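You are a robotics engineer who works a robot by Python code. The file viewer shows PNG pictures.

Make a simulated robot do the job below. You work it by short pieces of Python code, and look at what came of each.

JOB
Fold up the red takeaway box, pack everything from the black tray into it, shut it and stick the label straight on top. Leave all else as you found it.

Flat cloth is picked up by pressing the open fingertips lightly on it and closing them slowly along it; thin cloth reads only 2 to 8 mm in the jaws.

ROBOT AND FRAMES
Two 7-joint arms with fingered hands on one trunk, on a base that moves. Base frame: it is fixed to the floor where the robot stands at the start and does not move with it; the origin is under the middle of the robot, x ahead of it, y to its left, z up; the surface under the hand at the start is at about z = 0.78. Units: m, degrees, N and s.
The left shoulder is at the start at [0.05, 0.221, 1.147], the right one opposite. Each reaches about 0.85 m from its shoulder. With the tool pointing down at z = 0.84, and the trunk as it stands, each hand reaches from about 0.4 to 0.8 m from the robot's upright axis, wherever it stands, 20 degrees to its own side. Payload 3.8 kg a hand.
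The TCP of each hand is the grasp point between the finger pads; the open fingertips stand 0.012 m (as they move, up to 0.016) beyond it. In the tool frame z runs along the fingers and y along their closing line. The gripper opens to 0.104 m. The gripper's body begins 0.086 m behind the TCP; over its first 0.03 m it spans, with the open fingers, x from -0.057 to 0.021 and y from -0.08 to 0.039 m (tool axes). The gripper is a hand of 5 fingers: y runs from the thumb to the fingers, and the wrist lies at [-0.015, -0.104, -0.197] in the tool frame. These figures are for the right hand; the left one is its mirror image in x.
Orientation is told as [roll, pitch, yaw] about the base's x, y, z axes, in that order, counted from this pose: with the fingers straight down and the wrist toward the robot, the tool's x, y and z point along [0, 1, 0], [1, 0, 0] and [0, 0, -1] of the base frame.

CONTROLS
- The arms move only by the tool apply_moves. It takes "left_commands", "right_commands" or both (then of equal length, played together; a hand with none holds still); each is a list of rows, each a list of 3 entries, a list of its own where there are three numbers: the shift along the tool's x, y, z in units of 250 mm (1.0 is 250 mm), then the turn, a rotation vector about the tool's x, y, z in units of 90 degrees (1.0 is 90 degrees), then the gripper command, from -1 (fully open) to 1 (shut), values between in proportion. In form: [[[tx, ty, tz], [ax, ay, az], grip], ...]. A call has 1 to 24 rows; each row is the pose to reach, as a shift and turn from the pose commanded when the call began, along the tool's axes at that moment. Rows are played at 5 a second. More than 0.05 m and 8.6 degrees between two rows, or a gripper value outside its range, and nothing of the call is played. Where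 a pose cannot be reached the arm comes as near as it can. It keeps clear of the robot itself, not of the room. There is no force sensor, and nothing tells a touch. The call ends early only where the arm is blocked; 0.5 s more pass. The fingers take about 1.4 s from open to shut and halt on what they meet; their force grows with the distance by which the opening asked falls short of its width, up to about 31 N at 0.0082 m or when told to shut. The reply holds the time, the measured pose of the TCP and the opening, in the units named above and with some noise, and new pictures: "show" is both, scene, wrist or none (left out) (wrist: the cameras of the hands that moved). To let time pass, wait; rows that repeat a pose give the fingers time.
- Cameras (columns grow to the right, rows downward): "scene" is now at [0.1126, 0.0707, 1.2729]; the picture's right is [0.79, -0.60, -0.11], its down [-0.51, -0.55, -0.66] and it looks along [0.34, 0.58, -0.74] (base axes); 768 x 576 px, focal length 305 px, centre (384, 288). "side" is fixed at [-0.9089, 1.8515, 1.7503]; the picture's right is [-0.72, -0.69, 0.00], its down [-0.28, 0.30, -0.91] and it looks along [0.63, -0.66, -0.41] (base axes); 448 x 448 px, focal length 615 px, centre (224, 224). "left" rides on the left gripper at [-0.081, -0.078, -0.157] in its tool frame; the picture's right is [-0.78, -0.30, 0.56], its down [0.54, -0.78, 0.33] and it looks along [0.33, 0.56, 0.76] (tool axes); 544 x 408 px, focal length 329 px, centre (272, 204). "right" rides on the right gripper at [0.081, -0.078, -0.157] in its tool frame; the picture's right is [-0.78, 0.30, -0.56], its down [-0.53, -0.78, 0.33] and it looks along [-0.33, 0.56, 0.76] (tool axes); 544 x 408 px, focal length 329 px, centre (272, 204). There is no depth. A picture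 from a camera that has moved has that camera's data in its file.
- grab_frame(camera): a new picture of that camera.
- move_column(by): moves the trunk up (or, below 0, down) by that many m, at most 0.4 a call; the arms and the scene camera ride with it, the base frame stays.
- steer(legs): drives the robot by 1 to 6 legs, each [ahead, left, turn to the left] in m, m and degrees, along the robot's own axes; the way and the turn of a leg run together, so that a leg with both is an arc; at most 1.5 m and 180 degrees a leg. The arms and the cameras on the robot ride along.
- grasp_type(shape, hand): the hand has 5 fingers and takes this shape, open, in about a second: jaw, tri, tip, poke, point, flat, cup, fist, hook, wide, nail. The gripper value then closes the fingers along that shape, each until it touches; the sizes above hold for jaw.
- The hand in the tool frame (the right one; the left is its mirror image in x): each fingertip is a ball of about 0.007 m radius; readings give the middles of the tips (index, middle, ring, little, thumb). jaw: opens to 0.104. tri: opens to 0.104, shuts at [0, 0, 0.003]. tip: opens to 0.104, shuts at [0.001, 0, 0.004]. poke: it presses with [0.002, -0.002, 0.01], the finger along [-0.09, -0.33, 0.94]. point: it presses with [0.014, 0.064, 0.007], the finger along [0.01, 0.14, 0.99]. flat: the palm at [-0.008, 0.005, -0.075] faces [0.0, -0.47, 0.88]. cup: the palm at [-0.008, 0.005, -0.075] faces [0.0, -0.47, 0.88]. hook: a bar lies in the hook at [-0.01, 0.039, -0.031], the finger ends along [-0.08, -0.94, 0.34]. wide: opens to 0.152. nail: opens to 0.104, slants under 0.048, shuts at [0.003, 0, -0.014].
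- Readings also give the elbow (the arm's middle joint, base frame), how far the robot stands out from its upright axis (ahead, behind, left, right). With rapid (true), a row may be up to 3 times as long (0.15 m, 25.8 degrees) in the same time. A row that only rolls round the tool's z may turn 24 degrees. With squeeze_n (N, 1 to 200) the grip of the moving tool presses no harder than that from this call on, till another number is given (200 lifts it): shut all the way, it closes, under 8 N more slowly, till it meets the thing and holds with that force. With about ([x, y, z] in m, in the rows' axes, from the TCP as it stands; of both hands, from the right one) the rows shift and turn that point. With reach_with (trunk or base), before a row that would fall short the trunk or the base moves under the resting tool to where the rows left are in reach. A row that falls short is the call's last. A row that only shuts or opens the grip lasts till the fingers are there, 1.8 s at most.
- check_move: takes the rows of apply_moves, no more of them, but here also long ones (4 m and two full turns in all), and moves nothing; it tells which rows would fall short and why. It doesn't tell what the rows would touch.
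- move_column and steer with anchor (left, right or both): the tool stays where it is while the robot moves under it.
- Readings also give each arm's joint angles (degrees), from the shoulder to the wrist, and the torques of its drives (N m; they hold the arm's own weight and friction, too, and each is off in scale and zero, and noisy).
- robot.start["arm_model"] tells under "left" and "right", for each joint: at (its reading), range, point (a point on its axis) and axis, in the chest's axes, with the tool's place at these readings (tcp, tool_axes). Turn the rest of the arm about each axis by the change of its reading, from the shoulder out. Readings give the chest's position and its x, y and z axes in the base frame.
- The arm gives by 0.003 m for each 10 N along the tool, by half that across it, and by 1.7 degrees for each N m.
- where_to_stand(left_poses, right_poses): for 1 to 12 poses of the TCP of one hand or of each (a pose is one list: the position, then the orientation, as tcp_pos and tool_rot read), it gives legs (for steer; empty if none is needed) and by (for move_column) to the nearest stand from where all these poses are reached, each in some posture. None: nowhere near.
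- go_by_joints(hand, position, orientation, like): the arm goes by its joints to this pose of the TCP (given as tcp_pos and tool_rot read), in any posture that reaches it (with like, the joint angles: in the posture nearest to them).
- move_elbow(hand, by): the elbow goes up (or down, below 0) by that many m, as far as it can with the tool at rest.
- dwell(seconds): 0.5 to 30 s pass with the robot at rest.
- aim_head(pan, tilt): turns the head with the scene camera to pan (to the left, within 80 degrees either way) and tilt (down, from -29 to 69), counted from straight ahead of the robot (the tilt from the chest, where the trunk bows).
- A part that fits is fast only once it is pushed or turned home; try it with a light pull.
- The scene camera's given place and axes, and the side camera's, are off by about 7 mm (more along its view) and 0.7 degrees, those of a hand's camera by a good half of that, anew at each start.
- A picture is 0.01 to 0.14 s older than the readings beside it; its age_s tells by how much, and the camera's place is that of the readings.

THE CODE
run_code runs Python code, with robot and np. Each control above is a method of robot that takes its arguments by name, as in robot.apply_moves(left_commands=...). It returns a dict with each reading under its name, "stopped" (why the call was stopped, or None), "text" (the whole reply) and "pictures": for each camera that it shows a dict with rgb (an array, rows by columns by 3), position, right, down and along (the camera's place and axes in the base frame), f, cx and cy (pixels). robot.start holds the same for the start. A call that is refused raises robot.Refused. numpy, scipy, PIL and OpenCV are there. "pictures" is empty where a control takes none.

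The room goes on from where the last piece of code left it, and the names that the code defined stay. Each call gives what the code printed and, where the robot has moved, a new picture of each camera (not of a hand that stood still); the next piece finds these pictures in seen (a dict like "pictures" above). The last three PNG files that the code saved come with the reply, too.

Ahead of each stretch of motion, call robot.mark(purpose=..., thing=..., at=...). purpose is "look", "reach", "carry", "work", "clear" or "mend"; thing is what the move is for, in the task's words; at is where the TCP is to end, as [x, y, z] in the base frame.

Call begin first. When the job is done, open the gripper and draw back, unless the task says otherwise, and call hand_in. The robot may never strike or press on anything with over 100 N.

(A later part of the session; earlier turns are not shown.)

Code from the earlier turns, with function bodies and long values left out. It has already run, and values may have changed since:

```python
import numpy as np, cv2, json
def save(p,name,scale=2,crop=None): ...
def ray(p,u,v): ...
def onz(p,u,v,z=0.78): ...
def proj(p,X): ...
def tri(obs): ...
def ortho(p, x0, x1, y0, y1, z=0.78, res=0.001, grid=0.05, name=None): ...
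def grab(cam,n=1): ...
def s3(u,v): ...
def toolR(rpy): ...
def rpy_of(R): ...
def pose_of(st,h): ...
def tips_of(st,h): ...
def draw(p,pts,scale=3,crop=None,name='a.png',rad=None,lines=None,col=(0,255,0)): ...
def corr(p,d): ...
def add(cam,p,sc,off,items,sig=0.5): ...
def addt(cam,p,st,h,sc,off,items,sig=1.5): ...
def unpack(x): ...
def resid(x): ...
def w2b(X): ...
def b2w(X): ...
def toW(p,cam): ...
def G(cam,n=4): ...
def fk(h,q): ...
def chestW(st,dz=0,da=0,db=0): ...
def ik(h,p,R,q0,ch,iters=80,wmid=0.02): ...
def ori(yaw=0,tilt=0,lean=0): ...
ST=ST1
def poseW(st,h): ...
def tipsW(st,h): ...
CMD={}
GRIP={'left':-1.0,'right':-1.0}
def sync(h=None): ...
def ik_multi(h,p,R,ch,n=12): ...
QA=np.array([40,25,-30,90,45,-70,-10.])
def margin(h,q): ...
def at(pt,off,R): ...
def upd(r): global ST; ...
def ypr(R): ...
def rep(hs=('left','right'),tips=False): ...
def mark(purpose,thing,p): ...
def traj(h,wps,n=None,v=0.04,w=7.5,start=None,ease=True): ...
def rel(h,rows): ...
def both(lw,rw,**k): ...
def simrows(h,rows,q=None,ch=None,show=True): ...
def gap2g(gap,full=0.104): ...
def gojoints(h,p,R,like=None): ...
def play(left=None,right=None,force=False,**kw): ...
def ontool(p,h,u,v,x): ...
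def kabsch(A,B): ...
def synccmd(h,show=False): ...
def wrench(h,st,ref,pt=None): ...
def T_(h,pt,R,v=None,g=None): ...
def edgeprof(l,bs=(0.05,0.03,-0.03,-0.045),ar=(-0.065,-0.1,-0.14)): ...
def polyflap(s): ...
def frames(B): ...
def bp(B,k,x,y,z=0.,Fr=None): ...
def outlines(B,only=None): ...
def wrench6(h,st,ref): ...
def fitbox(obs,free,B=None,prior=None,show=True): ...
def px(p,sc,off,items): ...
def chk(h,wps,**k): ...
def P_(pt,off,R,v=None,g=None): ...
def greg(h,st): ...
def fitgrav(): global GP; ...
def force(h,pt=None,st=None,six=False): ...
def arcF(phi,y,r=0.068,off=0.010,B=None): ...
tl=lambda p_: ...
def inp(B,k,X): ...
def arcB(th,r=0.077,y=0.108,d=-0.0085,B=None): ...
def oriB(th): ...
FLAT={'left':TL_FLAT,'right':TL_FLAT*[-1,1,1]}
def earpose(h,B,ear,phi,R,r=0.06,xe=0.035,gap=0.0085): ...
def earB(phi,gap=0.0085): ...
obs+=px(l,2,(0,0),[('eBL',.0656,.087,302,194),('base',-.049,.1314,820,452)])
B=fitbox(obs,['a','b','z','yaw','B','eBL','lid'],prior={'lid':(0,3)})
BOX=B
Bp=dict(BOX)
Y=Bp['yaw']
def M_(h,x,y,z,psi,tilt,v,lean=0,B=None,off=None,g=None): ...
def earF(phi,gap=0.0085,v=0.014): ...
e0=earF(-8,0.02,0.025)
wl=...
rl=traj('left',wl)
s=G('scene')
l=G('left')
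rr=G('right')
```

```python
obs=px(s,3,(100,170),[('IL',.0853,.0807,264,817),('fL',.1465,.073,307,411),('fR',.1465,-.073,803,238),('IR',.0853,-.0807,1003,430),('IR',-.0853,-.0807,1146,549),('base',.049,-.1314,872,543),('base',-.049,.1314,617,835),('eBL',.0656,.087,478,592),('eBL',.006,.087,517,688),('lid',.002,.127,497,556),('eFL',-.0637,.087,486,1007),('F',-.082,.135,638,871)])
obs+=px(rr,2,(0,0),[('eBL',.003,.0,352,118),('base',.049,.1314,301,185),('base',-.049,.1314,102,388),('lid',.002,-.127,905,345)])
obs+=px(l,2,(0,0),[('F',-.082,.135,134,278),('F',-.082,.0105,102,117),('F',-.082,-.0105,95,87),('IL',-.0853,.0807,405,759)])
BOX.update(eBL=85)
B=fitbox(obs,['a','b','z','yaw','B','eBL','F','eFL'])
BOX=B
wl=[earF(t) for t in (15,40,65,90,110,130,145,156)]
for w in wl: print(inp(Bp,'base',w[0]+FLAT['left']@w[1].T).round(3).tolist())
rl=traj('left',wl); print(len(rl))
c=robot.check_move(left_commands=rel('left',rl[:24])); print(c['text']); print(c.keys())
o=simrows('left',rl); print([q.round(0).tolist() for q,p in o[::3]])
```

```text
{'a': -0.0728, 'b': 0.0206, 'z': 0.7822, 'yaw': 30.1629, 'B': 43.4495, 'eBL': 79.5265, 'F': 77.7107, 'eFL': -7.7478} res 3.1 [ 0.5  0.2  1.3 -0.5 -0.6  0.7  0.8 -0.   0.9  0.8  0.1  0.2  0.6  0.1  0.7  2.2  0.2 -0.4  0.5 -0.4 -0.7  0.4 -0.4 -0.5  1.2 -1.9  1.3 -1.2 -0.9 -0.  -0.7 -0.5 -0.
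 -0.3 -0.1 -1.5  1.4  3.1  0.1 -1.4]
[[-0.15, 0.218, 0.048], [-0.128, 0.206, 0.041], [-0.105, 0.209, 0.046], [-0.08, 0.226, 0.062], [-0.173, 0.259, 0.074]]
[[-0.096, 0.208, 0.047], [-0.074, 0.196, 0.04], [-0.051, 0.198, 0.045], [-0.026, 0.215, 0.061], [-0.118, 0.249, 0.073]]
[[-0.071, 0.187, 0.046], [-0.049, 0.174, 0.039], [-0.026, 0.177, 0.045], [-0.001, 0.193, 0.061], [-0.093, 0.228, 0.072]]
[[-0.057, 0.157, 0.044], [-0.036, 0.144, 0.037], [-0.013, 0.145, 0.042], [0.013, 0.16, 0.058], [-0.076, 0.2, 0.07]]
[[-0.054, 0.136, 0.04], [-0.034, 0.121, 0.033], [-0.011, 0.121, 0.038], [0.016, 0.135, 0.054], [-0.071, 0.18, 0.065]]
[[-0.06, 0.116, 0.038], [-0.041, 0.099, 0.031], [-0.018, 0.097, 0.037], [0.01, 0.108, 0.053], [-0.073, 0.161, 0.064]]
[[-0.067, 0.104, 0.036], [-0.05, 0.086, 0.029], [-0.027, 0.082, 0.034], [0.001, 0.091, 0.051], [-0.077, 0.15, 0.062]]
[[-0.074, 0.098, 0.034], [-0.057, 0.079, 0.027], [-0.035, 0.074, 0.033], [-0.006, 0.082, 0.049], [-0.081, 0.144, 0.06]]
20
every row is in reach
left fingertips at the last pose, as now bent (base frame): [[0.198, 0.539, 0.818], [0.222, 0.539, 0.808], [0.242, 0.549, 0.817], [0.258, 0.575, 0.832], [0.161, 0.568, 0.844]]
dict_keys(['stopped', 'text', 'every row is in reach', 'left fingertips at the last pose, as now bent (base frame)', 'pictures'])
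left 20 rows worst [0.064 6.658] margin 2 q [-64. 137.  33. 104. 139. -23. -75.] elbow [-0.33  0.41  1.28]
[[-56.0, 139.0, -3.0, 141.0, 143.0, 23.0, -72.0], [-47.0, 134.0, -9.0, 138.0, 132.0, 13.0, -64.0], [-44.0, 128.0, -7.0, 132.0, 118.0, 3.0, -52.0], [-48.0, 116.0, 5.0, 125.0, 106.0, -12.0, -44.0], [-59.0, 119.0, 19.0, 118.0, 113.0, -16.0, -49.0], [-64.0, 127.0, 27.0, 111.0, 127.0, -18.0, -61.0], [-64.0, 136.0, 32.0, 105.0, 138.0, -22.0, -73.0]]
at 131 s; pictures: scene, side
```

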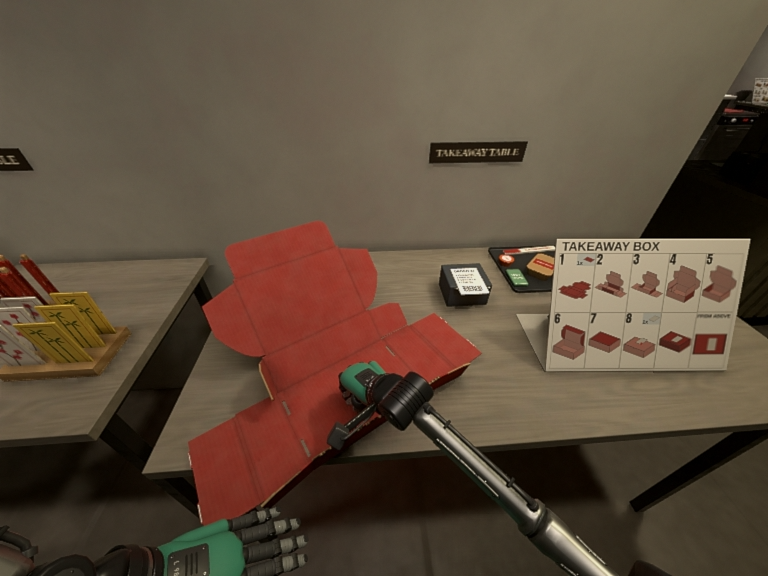

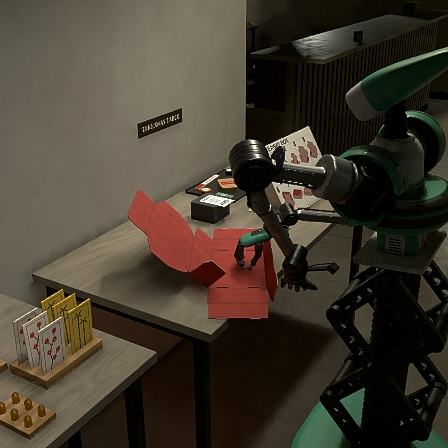

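```python
mark('work','fold in the front left ear of the box',rl[-1][0])
play(left=rl)
rep(['left','right']); print(force('right'),force('left',tipsW(ST,'left')[1]))
s=G('scene');sd=G('side');l=G('left');rr=G('right')
save(s,'s.png',3,(100,170,520,576)); save(rr,'rr.png',2); save(l,'l.png',2)
```

```text
left p [-0.1776  0.1686  0.8043] err mm [-1.2  1.9  3.3] ytl [-88.1  -5.3  -0.1] gap 0.0963 q [-68. 143.  25. 103. 163. -20. -95.] tq [12.87, 0.79, 4.62, 0.16, 0.28, -0.13, -0.03]
right p [-0.1057  0.0185  0.796 ] err mm [ 2.2  2.6 15. ] ytl [31.1  8.9  0.3] gap 0.0079 q [ 15.  16. -40. 102.  10. -55.  14.] tq [-2.92, 5.23, -2.09, -1.41, 0.24, -2.09, -0.48]
[ 0.5 -1.  23.3] [ 0.6  0.1 -0.4]
at 136 s; pictures: scene, left, side, s.png, rr.png, l.png
```

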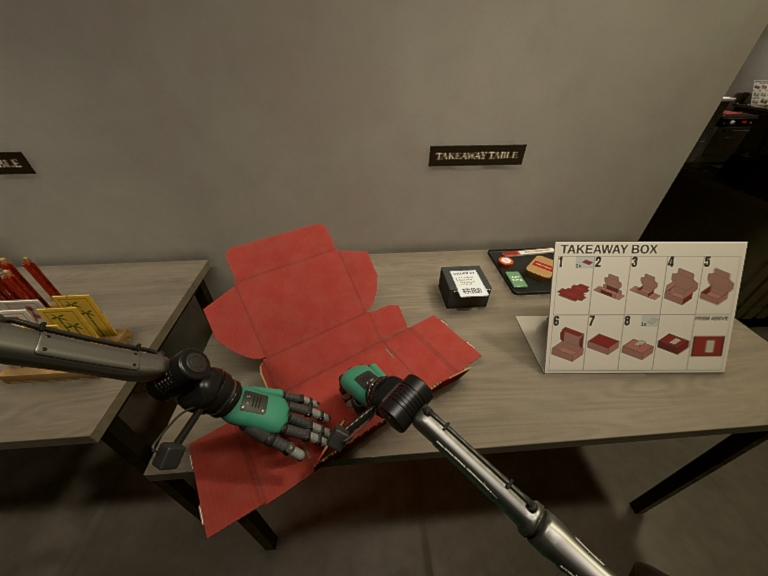

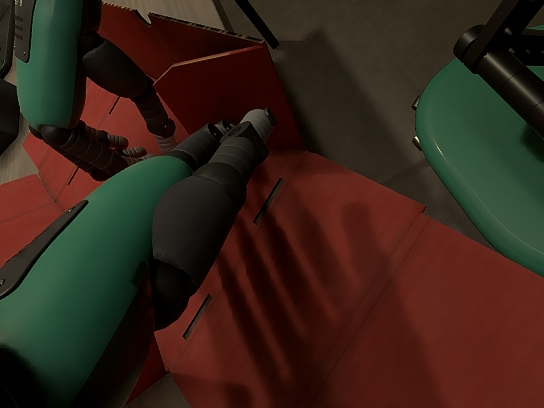

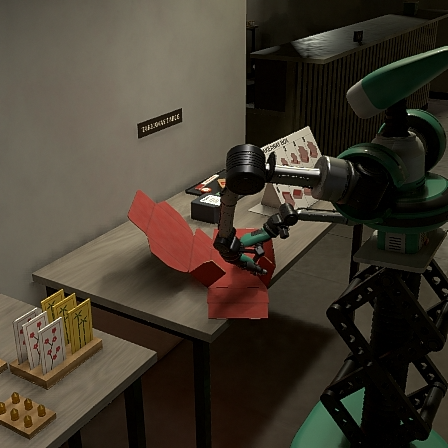

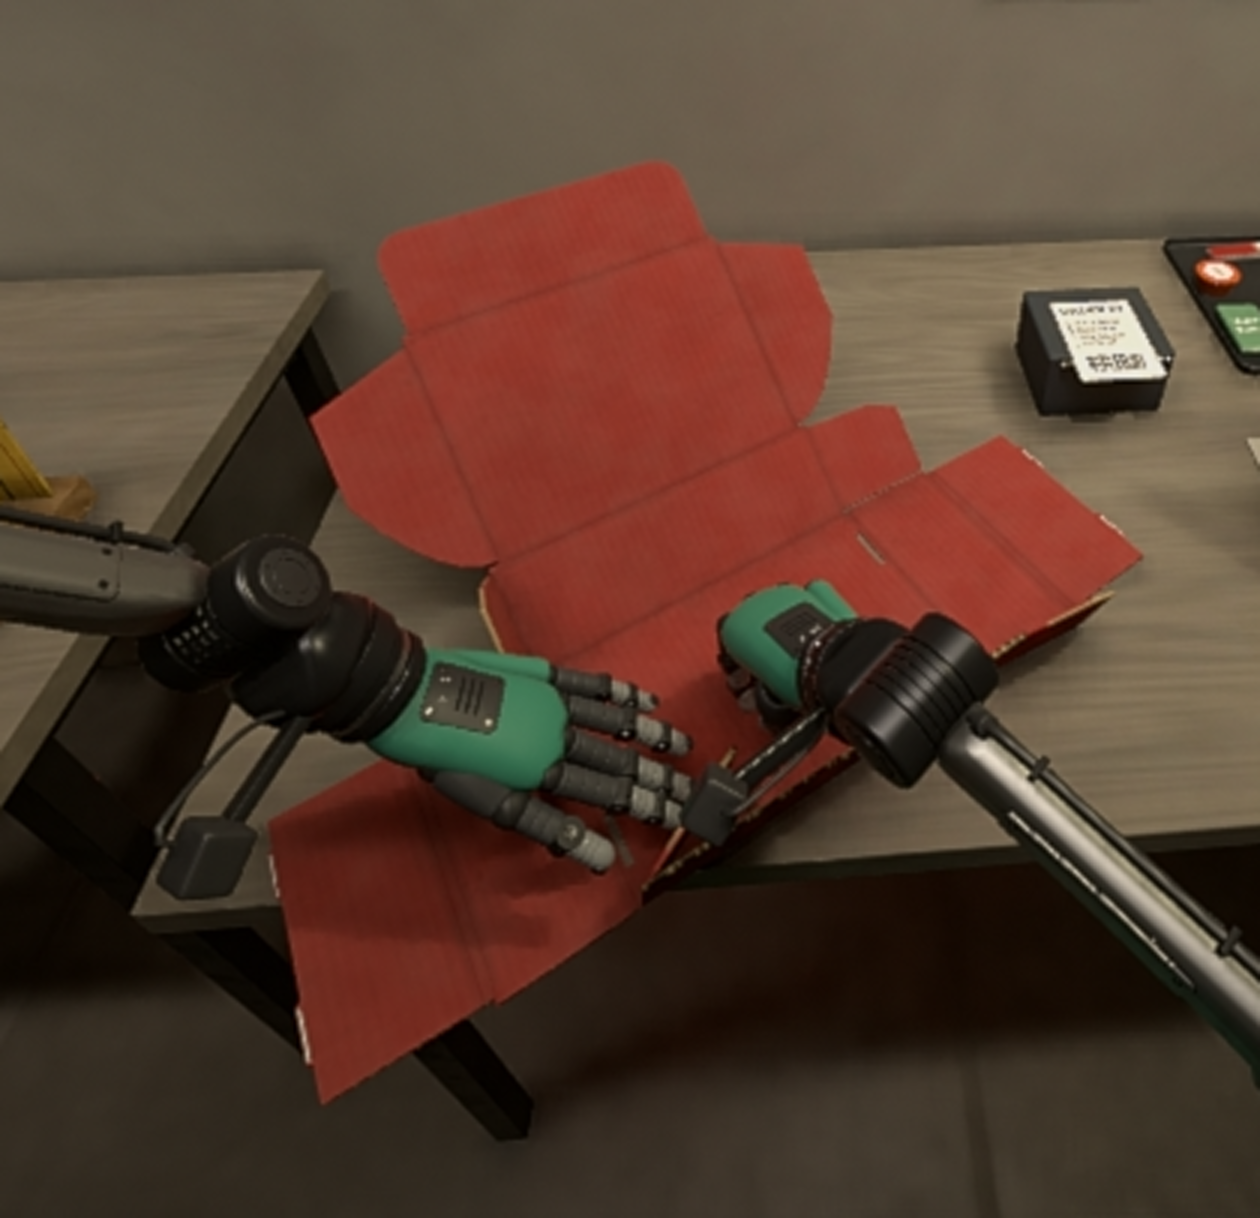

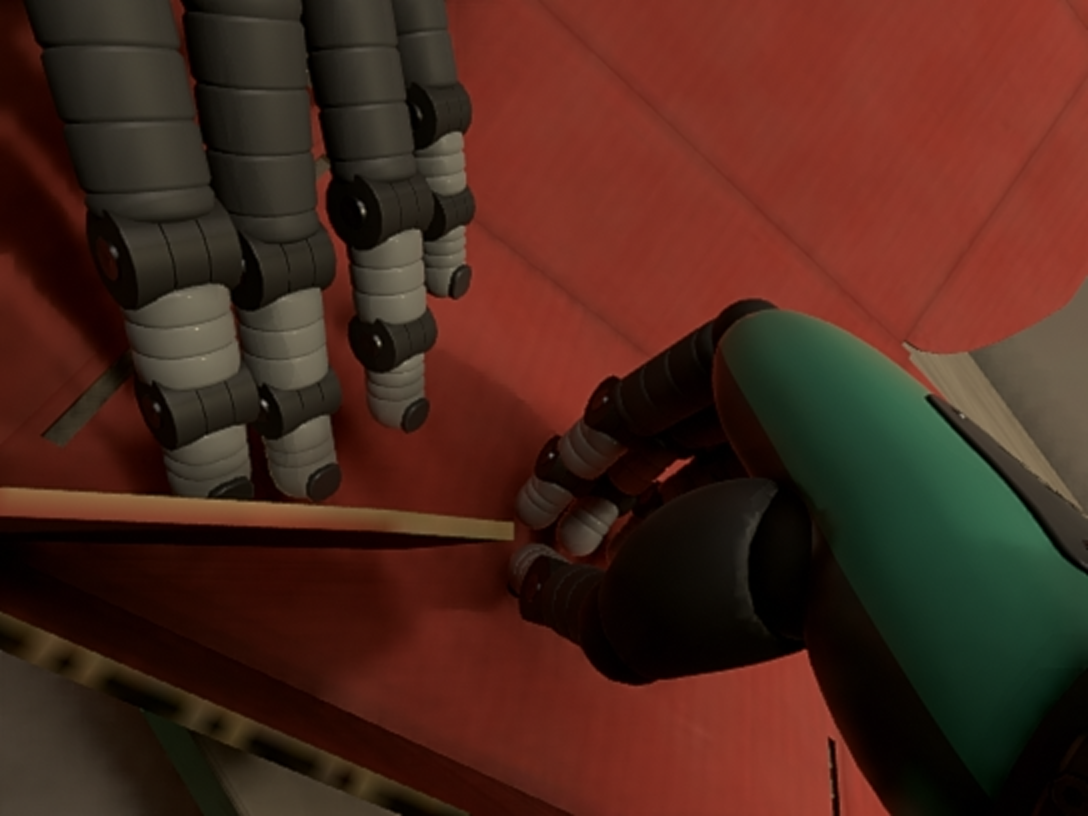

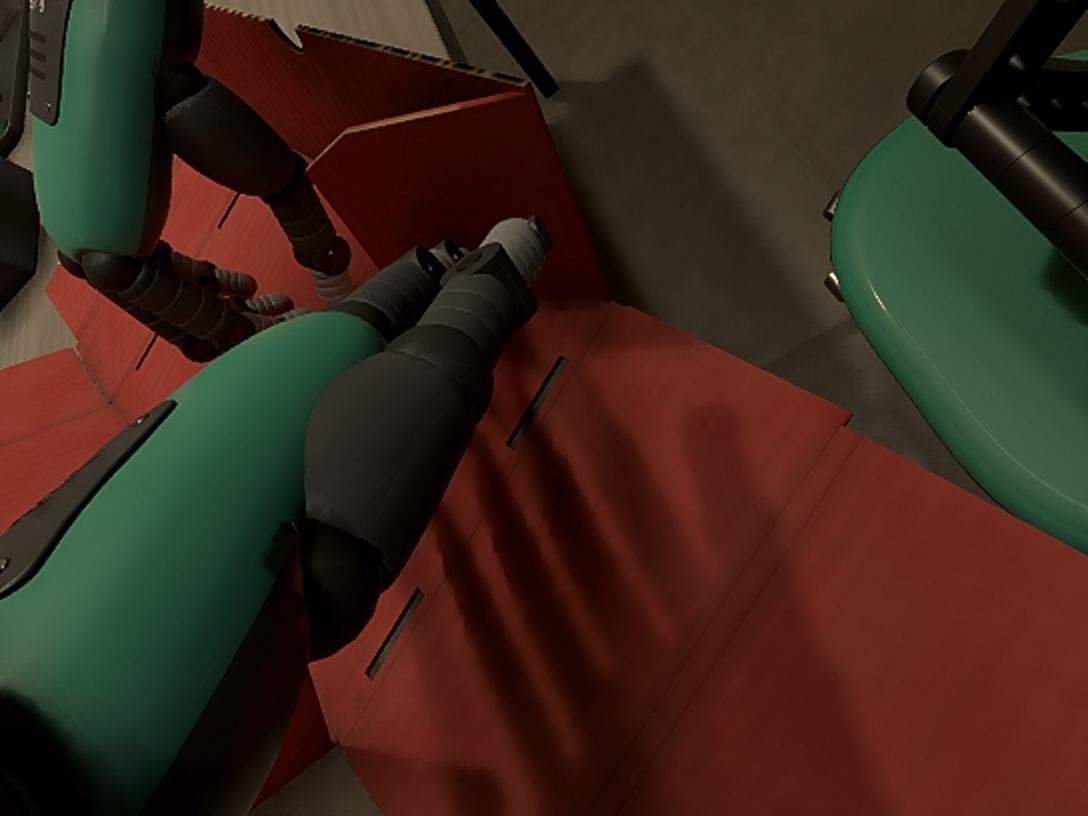

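```python
obs=px(s,3,(100,170),[('IL',.0853,.0807,268,824),('IL',-.0853,.0807,324,1104),('IR',.0853,-.0807,1001,436),('IR',-.0853,-.0807,1143,555),('eFL',-.0637,.087,734,748),('F',-.082,.135,645,892)])
obs+=px(rr,2,(0,0),[('eFL',-.0637,.087,514,531)])
obs+=px(l,2,(0,0),[('F',-.082,.135,528,84),('F',-.082,.0105,300,28),('eFL',-.0637,.087,306,168),('base',-.049,.1314,538,402),('base',.049,.1314,395,634)])
BOX.update(eFL=150)
B=fitbox(obs,['a','b','z','yaw','F','eFL']); BOX=B
t0=ST['time'] if 'time' in ST else None
mark('work','hold the front left ear while its crease sets',CMD['left'][0])
r=upd(robot.move_elbow(hand='left',by=-0.2)); print(r['text'][:300]); synccmd('left',True)
rep(['left']); print(ST['left_elbow'])
```

```text
{'a': -0.0706, 'b': 0.0216, 'z': 0.7816, 'yaw': 30.4252, 'F': 71.0997, 'eFL': 152.6513} res 1.6 
time: 136.4
left_tcp_pos: [0.1845, 0.6378, 0.8043]
left_tool_rot: [0.0, 5.3, -75.2]
left_finger_gap: 0.0001
left_shape: flat
left_fingertips: [[-0.012, 0.0977, -0.0264], [0.0109, 0.1031, -0.0148], [0.0332, 0.0986, -0.0235], [0.0551, 0.0766, -0.0373], [-0.0408, 0.0574, -0.0465]]
left_joint angles: [-
left cmd shift mm [-1.2  1.6  1.5] [-88.   -5.3  -0.3] rms 0.00041
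left p [-0.1775  0.1687  0.8043] err mm [0.1 0.3 1.7] ytl [-88.1  -5.3   0. ] gap 0.0001 q [-68. 143.  25. 103. 163. -20. -95.] tq [12.34, 1.36, 4.84, 0.03, 0.41, -0.16, -0.02]
[0.0121, 0.8245, 1.2724]
at 136 s; pictures: scene, left, side
```

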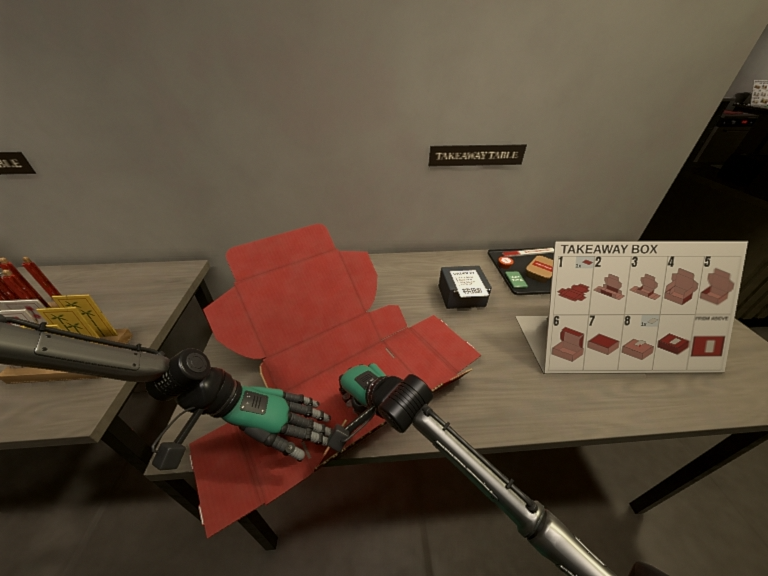

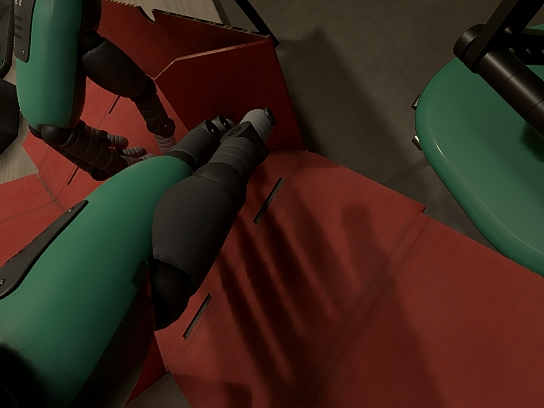

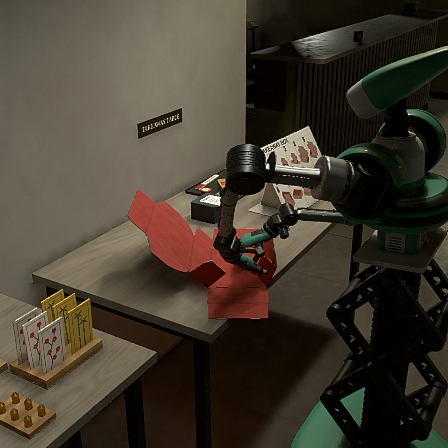

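```python
r=upd(robot.dwell(seconds=8)); rep(['left'])
# plan the way off the ear
Bp=dict(BOX); Bp.update(roll=0,pitch=0,z=0.7815); Y=Bp['yaw']
wl=[M_('left',-0.04,0.125,0.036,-104,-6,0.02),M_('left',-0.04,0.19,0.05,-92,-2,0.035),M_('left',-0.04,0.26,0.07,-80,4,0.04)]
rl=traj('left',wl); o=simrows('left',rl); print([q.round(0).tolist() for q,p in o[::2]])
print(robot.check_move(left_commands=rel('left',rl))['text'])
```

```text
left p [-0.1776  0.1686  0.8044] err mm [0.1 0.2 1.8] ytl [-88.1  -5.3   0. ] gap 0.0001 q [-68. 143.  25. 103. 163. -20. -95.] tq [12.48, 0.81, 4.6, 0.13, 0.3, -0.3, -0.14]
left 8 rows worst [0.06  6.332] margin 2 q [ 32. 104. -81. 130. 129.  -7. -75.] elbow [-0.56  0.51  1.26]
[[-64.0, 135.0, 31.0, 106.0, 139.0, -21.0, -75.0], [-64.0, 128.0, 25.0, 113.0, 124.0, -15.0, -57.0], [-52.0, 115.0, 8.0, 122.0, 112.0, -9.0, -47.0], [9.0, 103.0, -57.0, 129.0, 120.0, -7.0, -64.0]]
every row is in reach
left fingertips at the last pose, as now bent (base frame): [[0.092, 0.669, 0.853], [0.113, 0.681, 0.847], [0.121, 0.702, 0.856], [0.116, 0.733, 0.867], [0.043, 0.668, 0.876]]
at 145 s; pictures: scene, side
```

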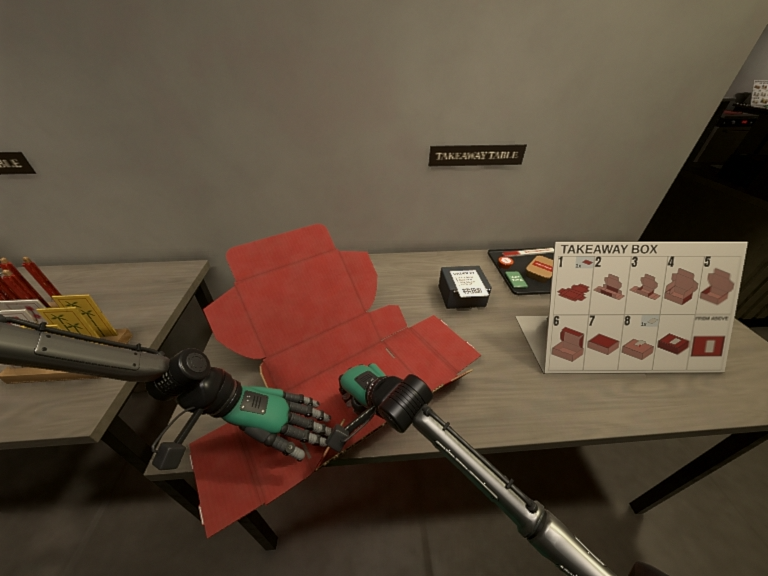

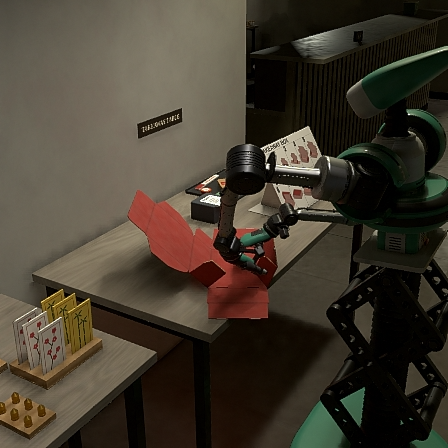

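```python
mark('clear','let go of the front left ear',rl[-1][0])
play(left=rl)
rep(['left','right']); print(ST['left_elbow'])
s=G('scene');sd=G('side');l=G('left');rr=G('right')
save(s,'s.png',3,(100,170,520,576)); save(rr,'rr.png',2); save(l,'l.png',2)
```

```text
left p [-0.3122  0.2977  0.8222] err mm [ 0.4  0.5 -3.1] ytl [-49.7   4.2   0.2] gap 0.0001 q [ 23. 105. -73. 130. 148.  -6. -94.] tq [3.15, 9.58, 3.98, 2.52, 0.12, -0.06, -0.04]
right p [-0.105   0.0183  0.7957] err mm [ 2.9  2.5 14.7] ytl [31.1  9.   0.3] gap 0.0076 q [ 15.  16. -40. 102.  10. -55.  14.] tq [-3.18, 4.65, -1.91, -1.19, 0.07, -2.14, -0.47]
[-0.2537, 0.8891, 1.2678]
at 147 s; pictures: scene, left, side, s.png, rr.png, l.png
```

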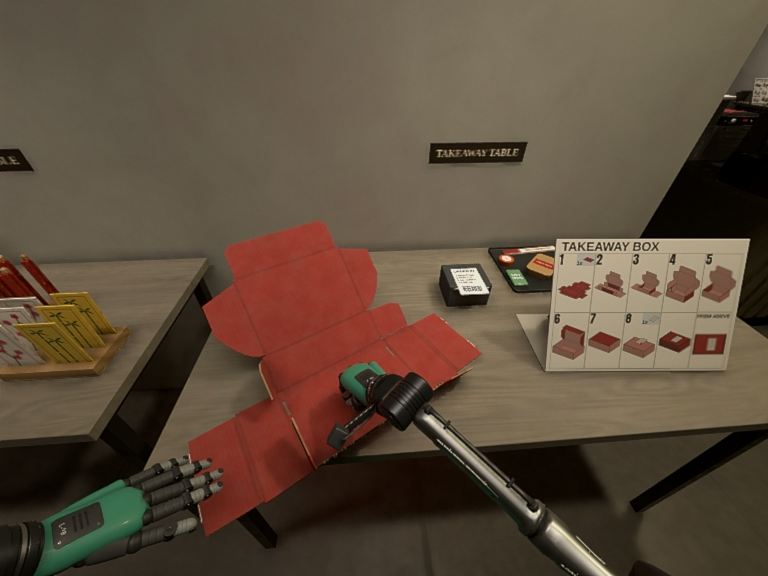

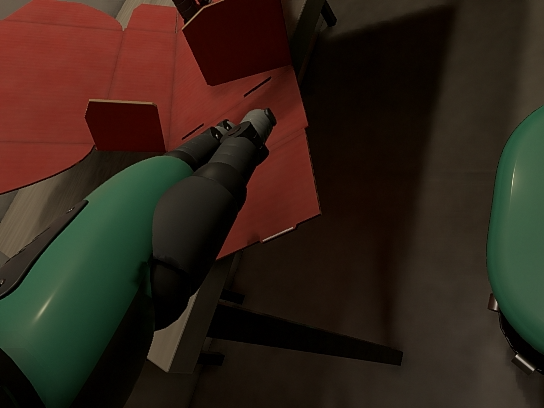

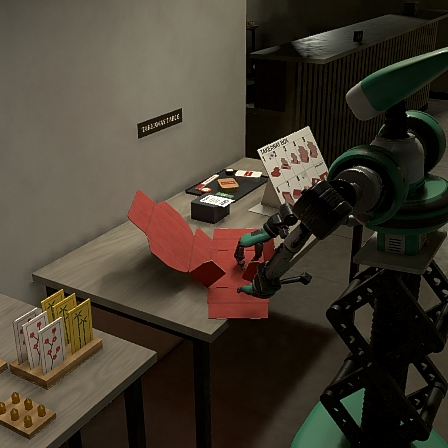

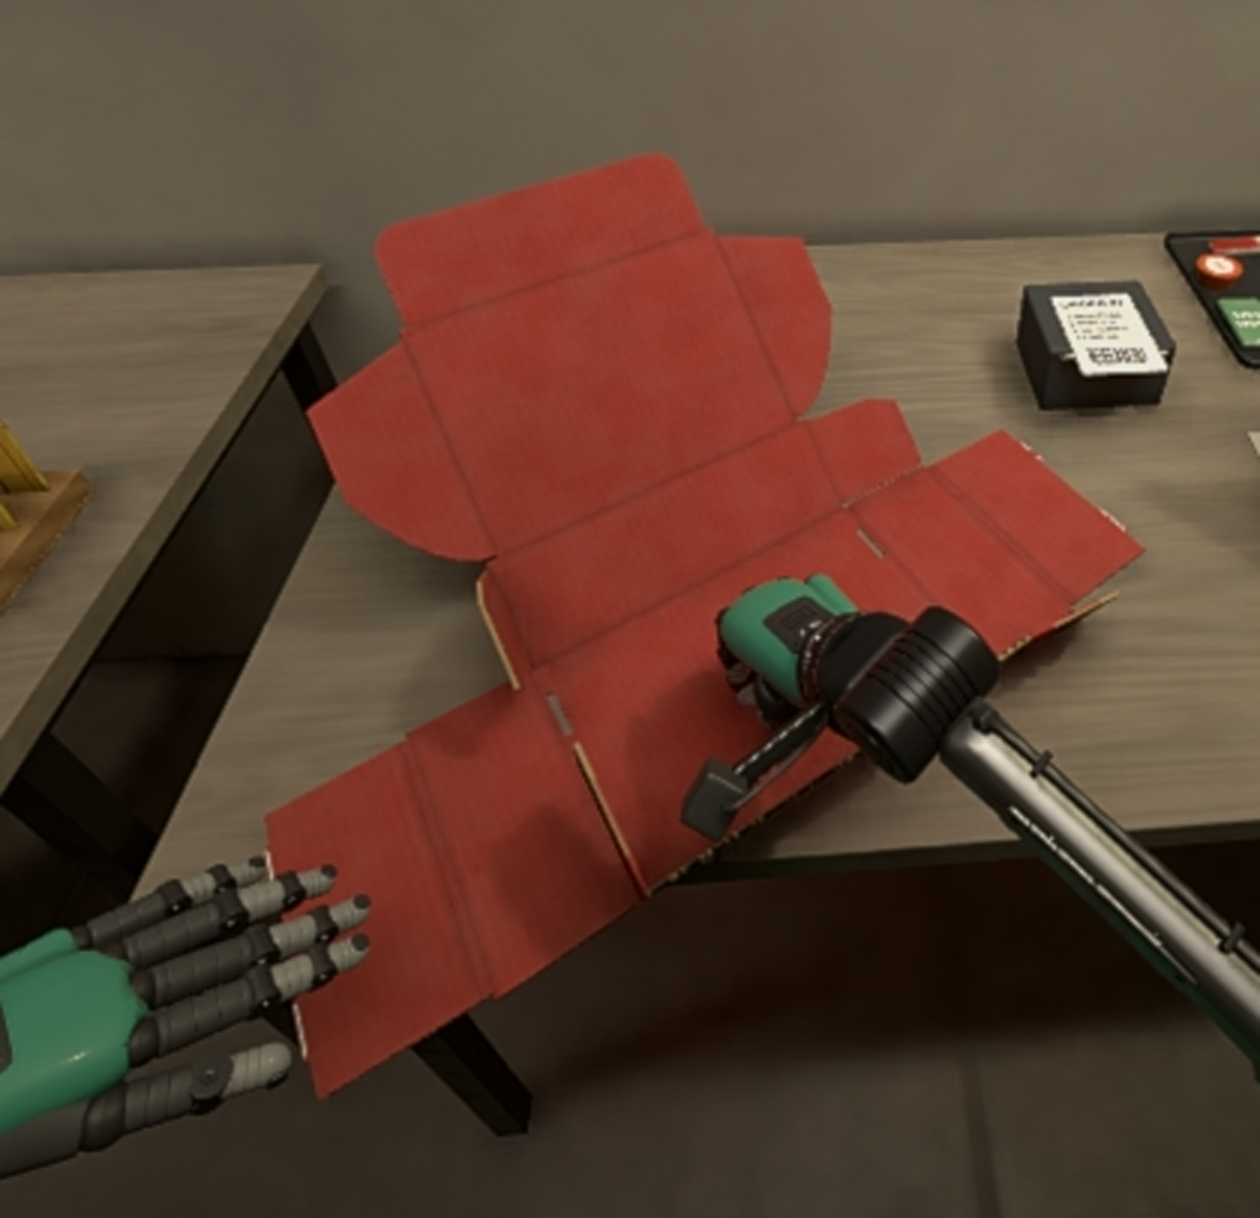

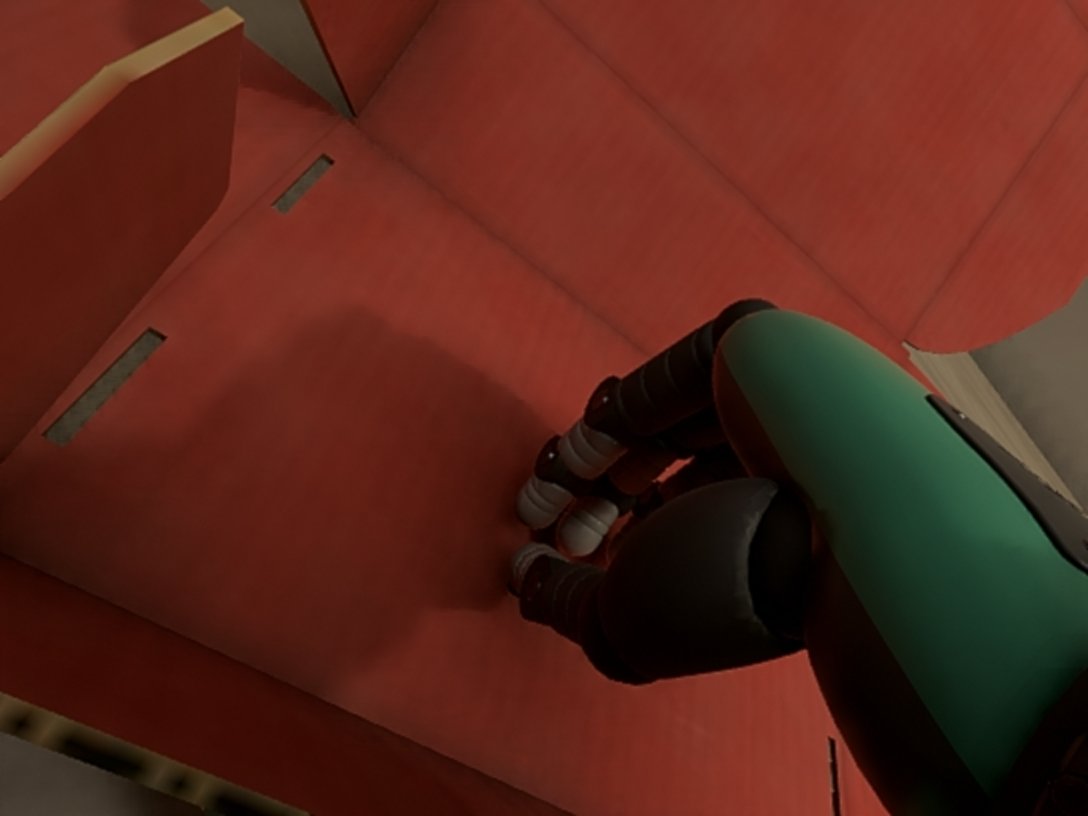

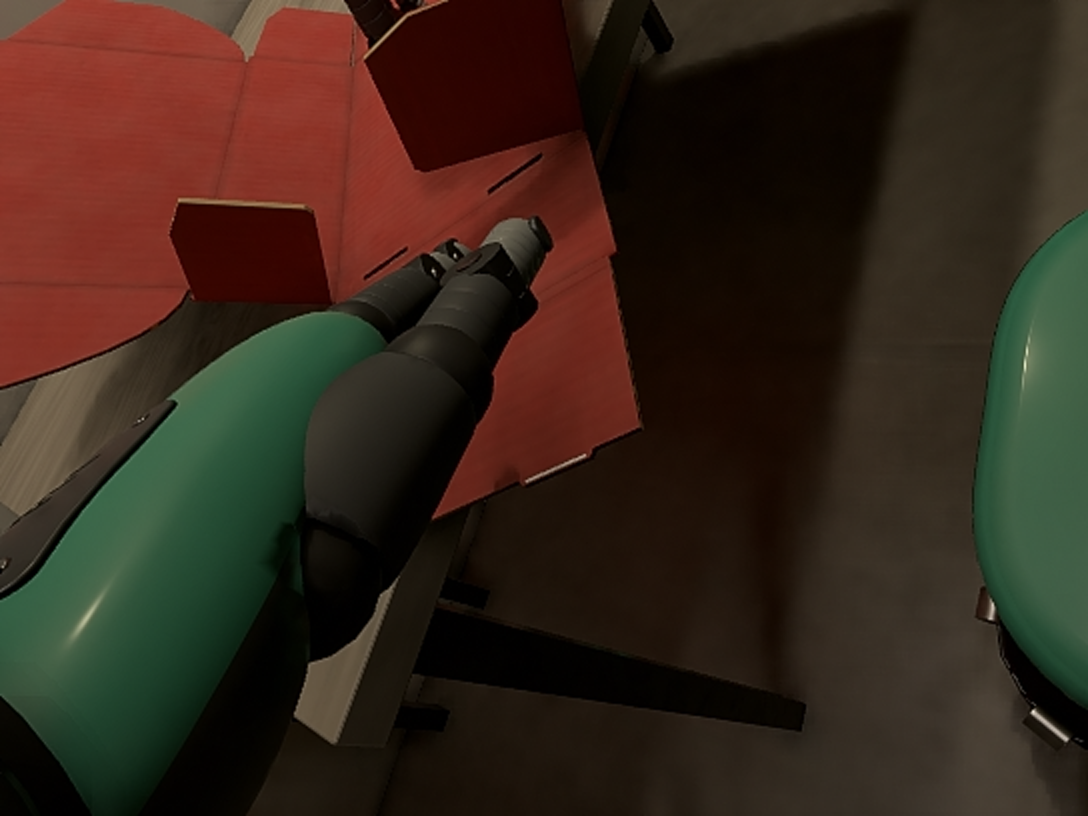

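```python
obs=px(s,3,(100,170),[('IL',.0853,.0807,264,817),('IL',-.0853,.0807,320,1098),('IR',.0853,-.0807,1003,430),('IR',-.0853,-.0807,1146,549),('eFL',-.0637,.087,577,745),('F',-.082,.135,646,897),('eFR',-.0637,-.087,1117,594),('fL',.1465,.073,307,411),('fR',.1465,-.073,803,238),('eBL',.0656,.087,478,592)])
obs+=px(rr,2,(0,0),[('eFL',-.0637,.087,235,16),('eFL',-.0765,.062,120,76),('base',.049,.1314,303,184),('base',-.049,.1314,106,386)])
obs+=px(l,2,(0,0),[('eFL',-.0637,.087,366,56),('IL',-.0853,.0807,641,429),('base',-.049,.1314,515,174),('base',.049,.1314,386,262),('eBL',.0656,.087,179,201),('lid',.002,.127,188,289)])
BOX.update(eFL=90)
B=fitbox(obs,['a','b','z','yaw','F','eFL','eBL','B','eFR']); BOX=B
draw(l,[],2,None,'l.png',lines=outlines(B))
```

```text
{'a': -0.0716, 'b': 0.0209, 'z': 0.7818, 'yaw': 30.4088, 'F': 67.9939, 'eFL': 90.2409, 'eBL': 79.645, 'B': 44.7813, 'eFR': -4.819} res 3.3 [ 0.6  0.6  0.4  1.4  0.1 -0.3  0.1  0.2  0.9 -0.4  1.2 -0.9  0.9 -0.6  0.6 -0.5 -0.6  0.2  1.1  3.3  1.7  1.4 -2.3 -0.6  1.5 -1.1  0.3  0.4 -0.9  1.9 -0.7 -1.1 -0.2
  0.4 -0.8  1.8 -1.9 -0.6  0.3  0.5]
at 147 s; pictures: l.png
```

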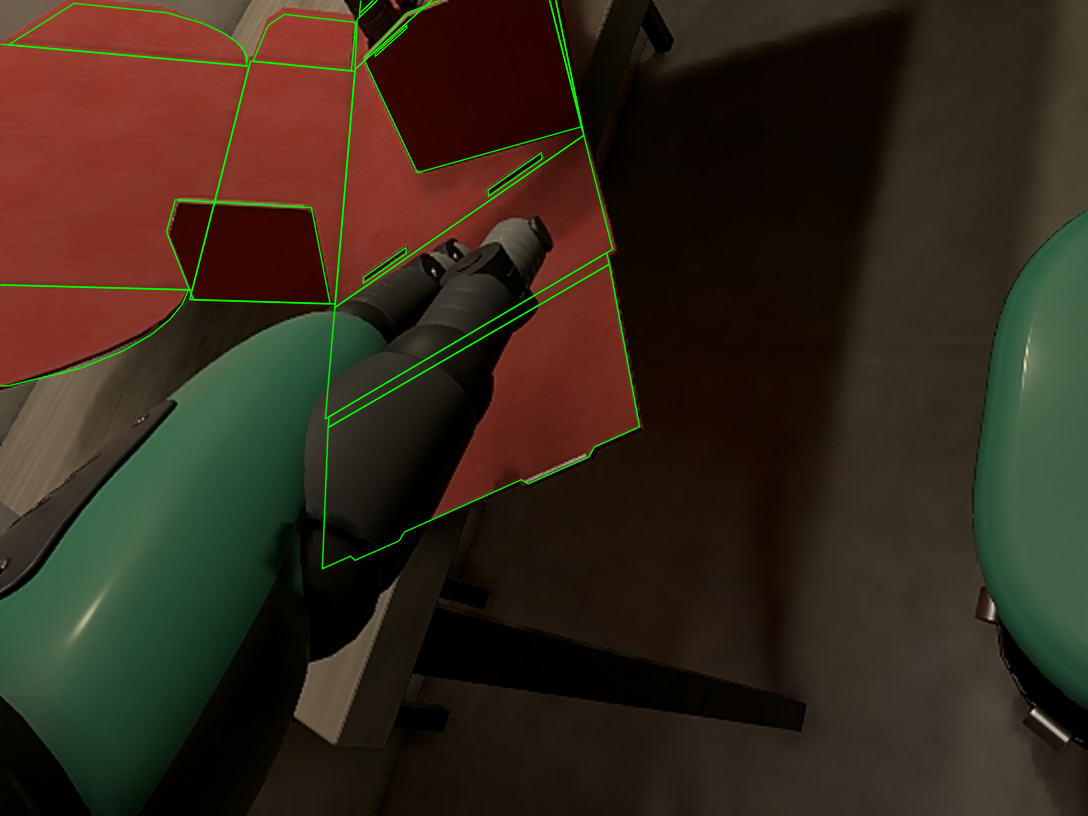

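```python
from scipy.optimize import brentq
def fingerpts(gap):
    """jaw: MCP, PIP, DIP, tip of the middle finger in the tool's y,z; radii"""
    M=np.array([0.0227,-0.063]); tip=np.array([gap/2+0.007,0.004]); L=[0.045,0.027,0.022]
    def chain(k):
        a=np.cumsum([0,-k,-0.67*k]); return np.cumsum(np.c_[np.sin(a),np.cos(a)]*np.array(L)[:,None],0)
    k=brentq(lambda k:np.linalg.norm(chain(k)[-1])-np.linalg.norm(tip-M),0.05,2)
    c=chain(k); d=np.arctan2(*(tip-M))-np.arctan2(*c[-1]); Rm=np.array([[np.cos(d),np.sin(d)],[-np.sin(d),np.cos(d)]])
    P=np.r_[[M],M+c@Rm.T]; return np.c_[np.zeros(4),P],np.array([0.012,0.009,0.008,0.007])
print(fingerpts(0.054)[0].round(3))
def rollpose(h,B,sig,al,ref,r,x,tilt,gap,push=0.,psi=None):
    sd_='L' if h=='left' else 'R'; sy=1 if h=='left' else -1
    B2=dict(B); B2['S'+sd_]=sig; B2['T'+sd_]=al/2; B2['I'+sd_]=al/2
    p,Rp=frames(B2)['I'+sd_]; R=ori(B['yaw']-sy*(90 if psi is None else psi),tilt)
    P,rad=fingerpts(gap); Q=P@R.T@Rp
    t=np.array([x,sy*r-Q[ref,1],0.]); yy=(Q[:,1]+t[1])*sy
    ok=yy<0.086; t[2]=-0.0015-(Q[ok,2]+rad[ok]).max()+push
    return p+Rp@t,R,gap2g(gap)
Bp=dict(BOX); Bp.update(roll=0,pitch=0,z=0.7815); Y=Bp['yaw']
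TAB=[(0,0,2,0.040,-0.058,-0.012),(15,6,2,0.040,-0.058,0),(30,8,2,0.04,-0.056,0),(45,8,2,0.042,-0.05,0),(60,8,2,0.05,-0.04,0),(75,8,2,0.06,-0.028,0),(90,10,2,0.068,-0.018,0),(92,28,3,0.060,-0.015,0),(92,45,3,0.058,-0.015,0.001),(91,60,3,0.046,-0.015,0.002)]
wl=[rollpose('left',Bp,sg,al,ref,r,x,40,0.054,pu)+(0.02 if sg<80 else 0.012,) for sg,al,ref,r,x,pu in TAB]
pre=(wl[0][0]+bp(Bp,'base',-0.005,0.05)-bp(Bp,'base',0,0),wl[0][1],wl[0][2],0.04)
for w in [pre]+wl:
    P,_=fingerpts(0.054); X=np.r_[P[1:],[[0,-0.034,0.003]]]@w[1].T+w[0]
    q,e,pts=ik('left',w[0],w[1],QA['left'] if isinstance(QA,dict) else QA,chestW(ST),iters=120)
    print(inp(Bp,'base',X)[:,1:].round(3).tolist(),w[0].round(3),q.round(0),np.round(e,3),pts[3].round(2))
```

```text
[[ 0.     0.023 -0.063]
 [ 0.     0.058 -0.035]
 [ 0.     0.052 -0.009]
 [ 0.     0.034  0.004]]
[[0.33, -0.022], [0.318, -0.046], [0.324, -0.068], [0.376, -0.111]] [-0.304  0.293  0.695] [ -24.   30.   10.   75.  124.  -74. -122.] [0.    0.007] [-0.63  0.37  0.98]
[[0.28, -0.022], [0.268, -0.046], [0.274, -0.068], [0.326, -0.111]] [-0.275  0.252  0.695] [ -21.   29.    5.   78.  122.  -68. -120.] [0.    0.007] [-0.62  0.37  0.97]
[[0.285, 0.035], [0.272, 0.012], [0.278, -0.01], [0.331, -0.053]] [-0.277  0.256  0.753] [ -29.   31.   11.   92.  122.  -66. -111.] [0.    0.006] [-0.65  0.38  0.99]
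[[0.273, 0.077], [0.261, 0.053], [0.266, 0.032], [0.319, -0.011]] [-0.269  0.247  0.794] [ -32.   32.   14.  102.  121.  -63. -104.] [0.    0.005] [-0.66  0.38  1.  ]
[[0.251, 0.112], [0.238, 0.089], [0.244, 0.067], [0.297, 0.024]] [-0.253  0.231  0.83 ] [-32.  33.  15. 109. 118. -60. -97.] [0.    0.004] [-0.66  0.39  1.01]
[[0.223, 0.145], [0.21, 0.121], [0.216, 0.1], [0.269, 0.057]] [-0.23   0.211  0.862] [-29.  35.  13. 114. 116. -56. -89.] [0.    0.003] [-0.65  0.4   1.01]
[[0.19, 0.169], [0.178, 0.145], [0.183, 0.124], [0.236, 0.081]] [-0.203  0.189  0.887] [-23.  37.   9. 116. 112. -52. -81.] [0.    0.002] [-0.62  0.4   1.  ]
[[0.147, 0.183], [0.135, 0.159], [0.141, 0.137], [0.193, 0.094]] [-0.173  0.158  0.9  ] [-15.  39.   2. 116. 107. -48. -74.] [0.    0.002] [-0.59  0.41  0.99]
[[0.117, 0.191], [0.105, 0.167], [0.111, 0.146], [0.163, 0.103]] [-0.155  0.133  0.909] [ -9.  39.  -4. 115. 103. -45. -69.] [0.    0.001] [-0.56  0.4   0.99]
[[0.102, 0.18], [0.089, 0.156], [0.095, 0.134], [0.148, 0.091]] [-0.147  0.12   0.897] [ -6.  38.  -8. 113. 102. -43. -70.] [0.    0.001] [-0.55  0.4   0.98]
[[0.103, 0.162], [0.09, 0.138], [0.096, 0.117], [0.149, 0.074]] [-0.148  0.121  0.88 ] [ -7.  36.  -8. 110. 103. -44. -74.] [0.    0.002] [-0.56  0.39  0.98]
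at 147 s; pictures: none, as the robot has not moved
```

```python
mark('reach','left side wall of the box',wl[0][0])
r=upd(robot.grasp_type(shape='jaw',hand='left')); GRIP['left']=-1
r=upd(robot.move_elbow(hand='left',by=-0.25)); synccmd('left',True); rep(['left']); print(b2w(ST['left_elbow']))
dy=bp(Bp,'base',0,1)-bp(Bp,'base',0,0); dx=bp(Bp,'base',1,0)-bp(Bp,'base',0,0)
pre=(wl[0][0]+0.068*dy-0.004*dx,wl[0][1],wl[0][2],0.035)
mid=(np.r_[pre[0][:2]+0.004*dy[:2],0.80],ori(Y-84,16),wl[0][2],0.03)
rl=traj('left',[mid,pre,wl[0]]); print(len(rl)); simrows('left',rl)
print(robot.check_move(left_commands=rel('left',rl))['text'])
```

```text
left cmd shift mm [ 0.4 -0.6 -0.2] [-49.5   4.    0. ] rms 0.00035
left p [-0.3129  0.2982  0.8236] err mm [-0.6  1.6 -1.5] ytl [-49.8   4.    0.2] gap 0.0991 q [ 113.  121. -147.  130.   88.  -35.  -51.] tq [0.34, -2.88, 4.76, 4.23, 0.56, 0.43, -0.14]
[-0.6595  0.4801  1.1556]
11
left 11 rows worst [ 0.24  27.766] margin 2 q [ 151.  145. -145.   92.  117.  -68. -114.] elbow [-0.65  0.4   1.02]
left hand would fall short: row 5, 6, 7, 8, 9, 10, 11 (row 5: joint 3, 5 at its end (1 is at the shoulder); short by 0.032 m and 7.0 degrees; another posture of the arm reaches the last pose; with reach_with the robot looks for a place from which the rows are in reach)
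left fingertips at the last pose, as now bent (base frame): [[0.099, 0.659, 0.73], [0.112, 0.67, 0.73], [0.124, 0.683, 0.733], [0.124, 0.704, 0.746], [0.04, 0.731, 0.655]]
at 151 s; pictures: scene, left, side
```

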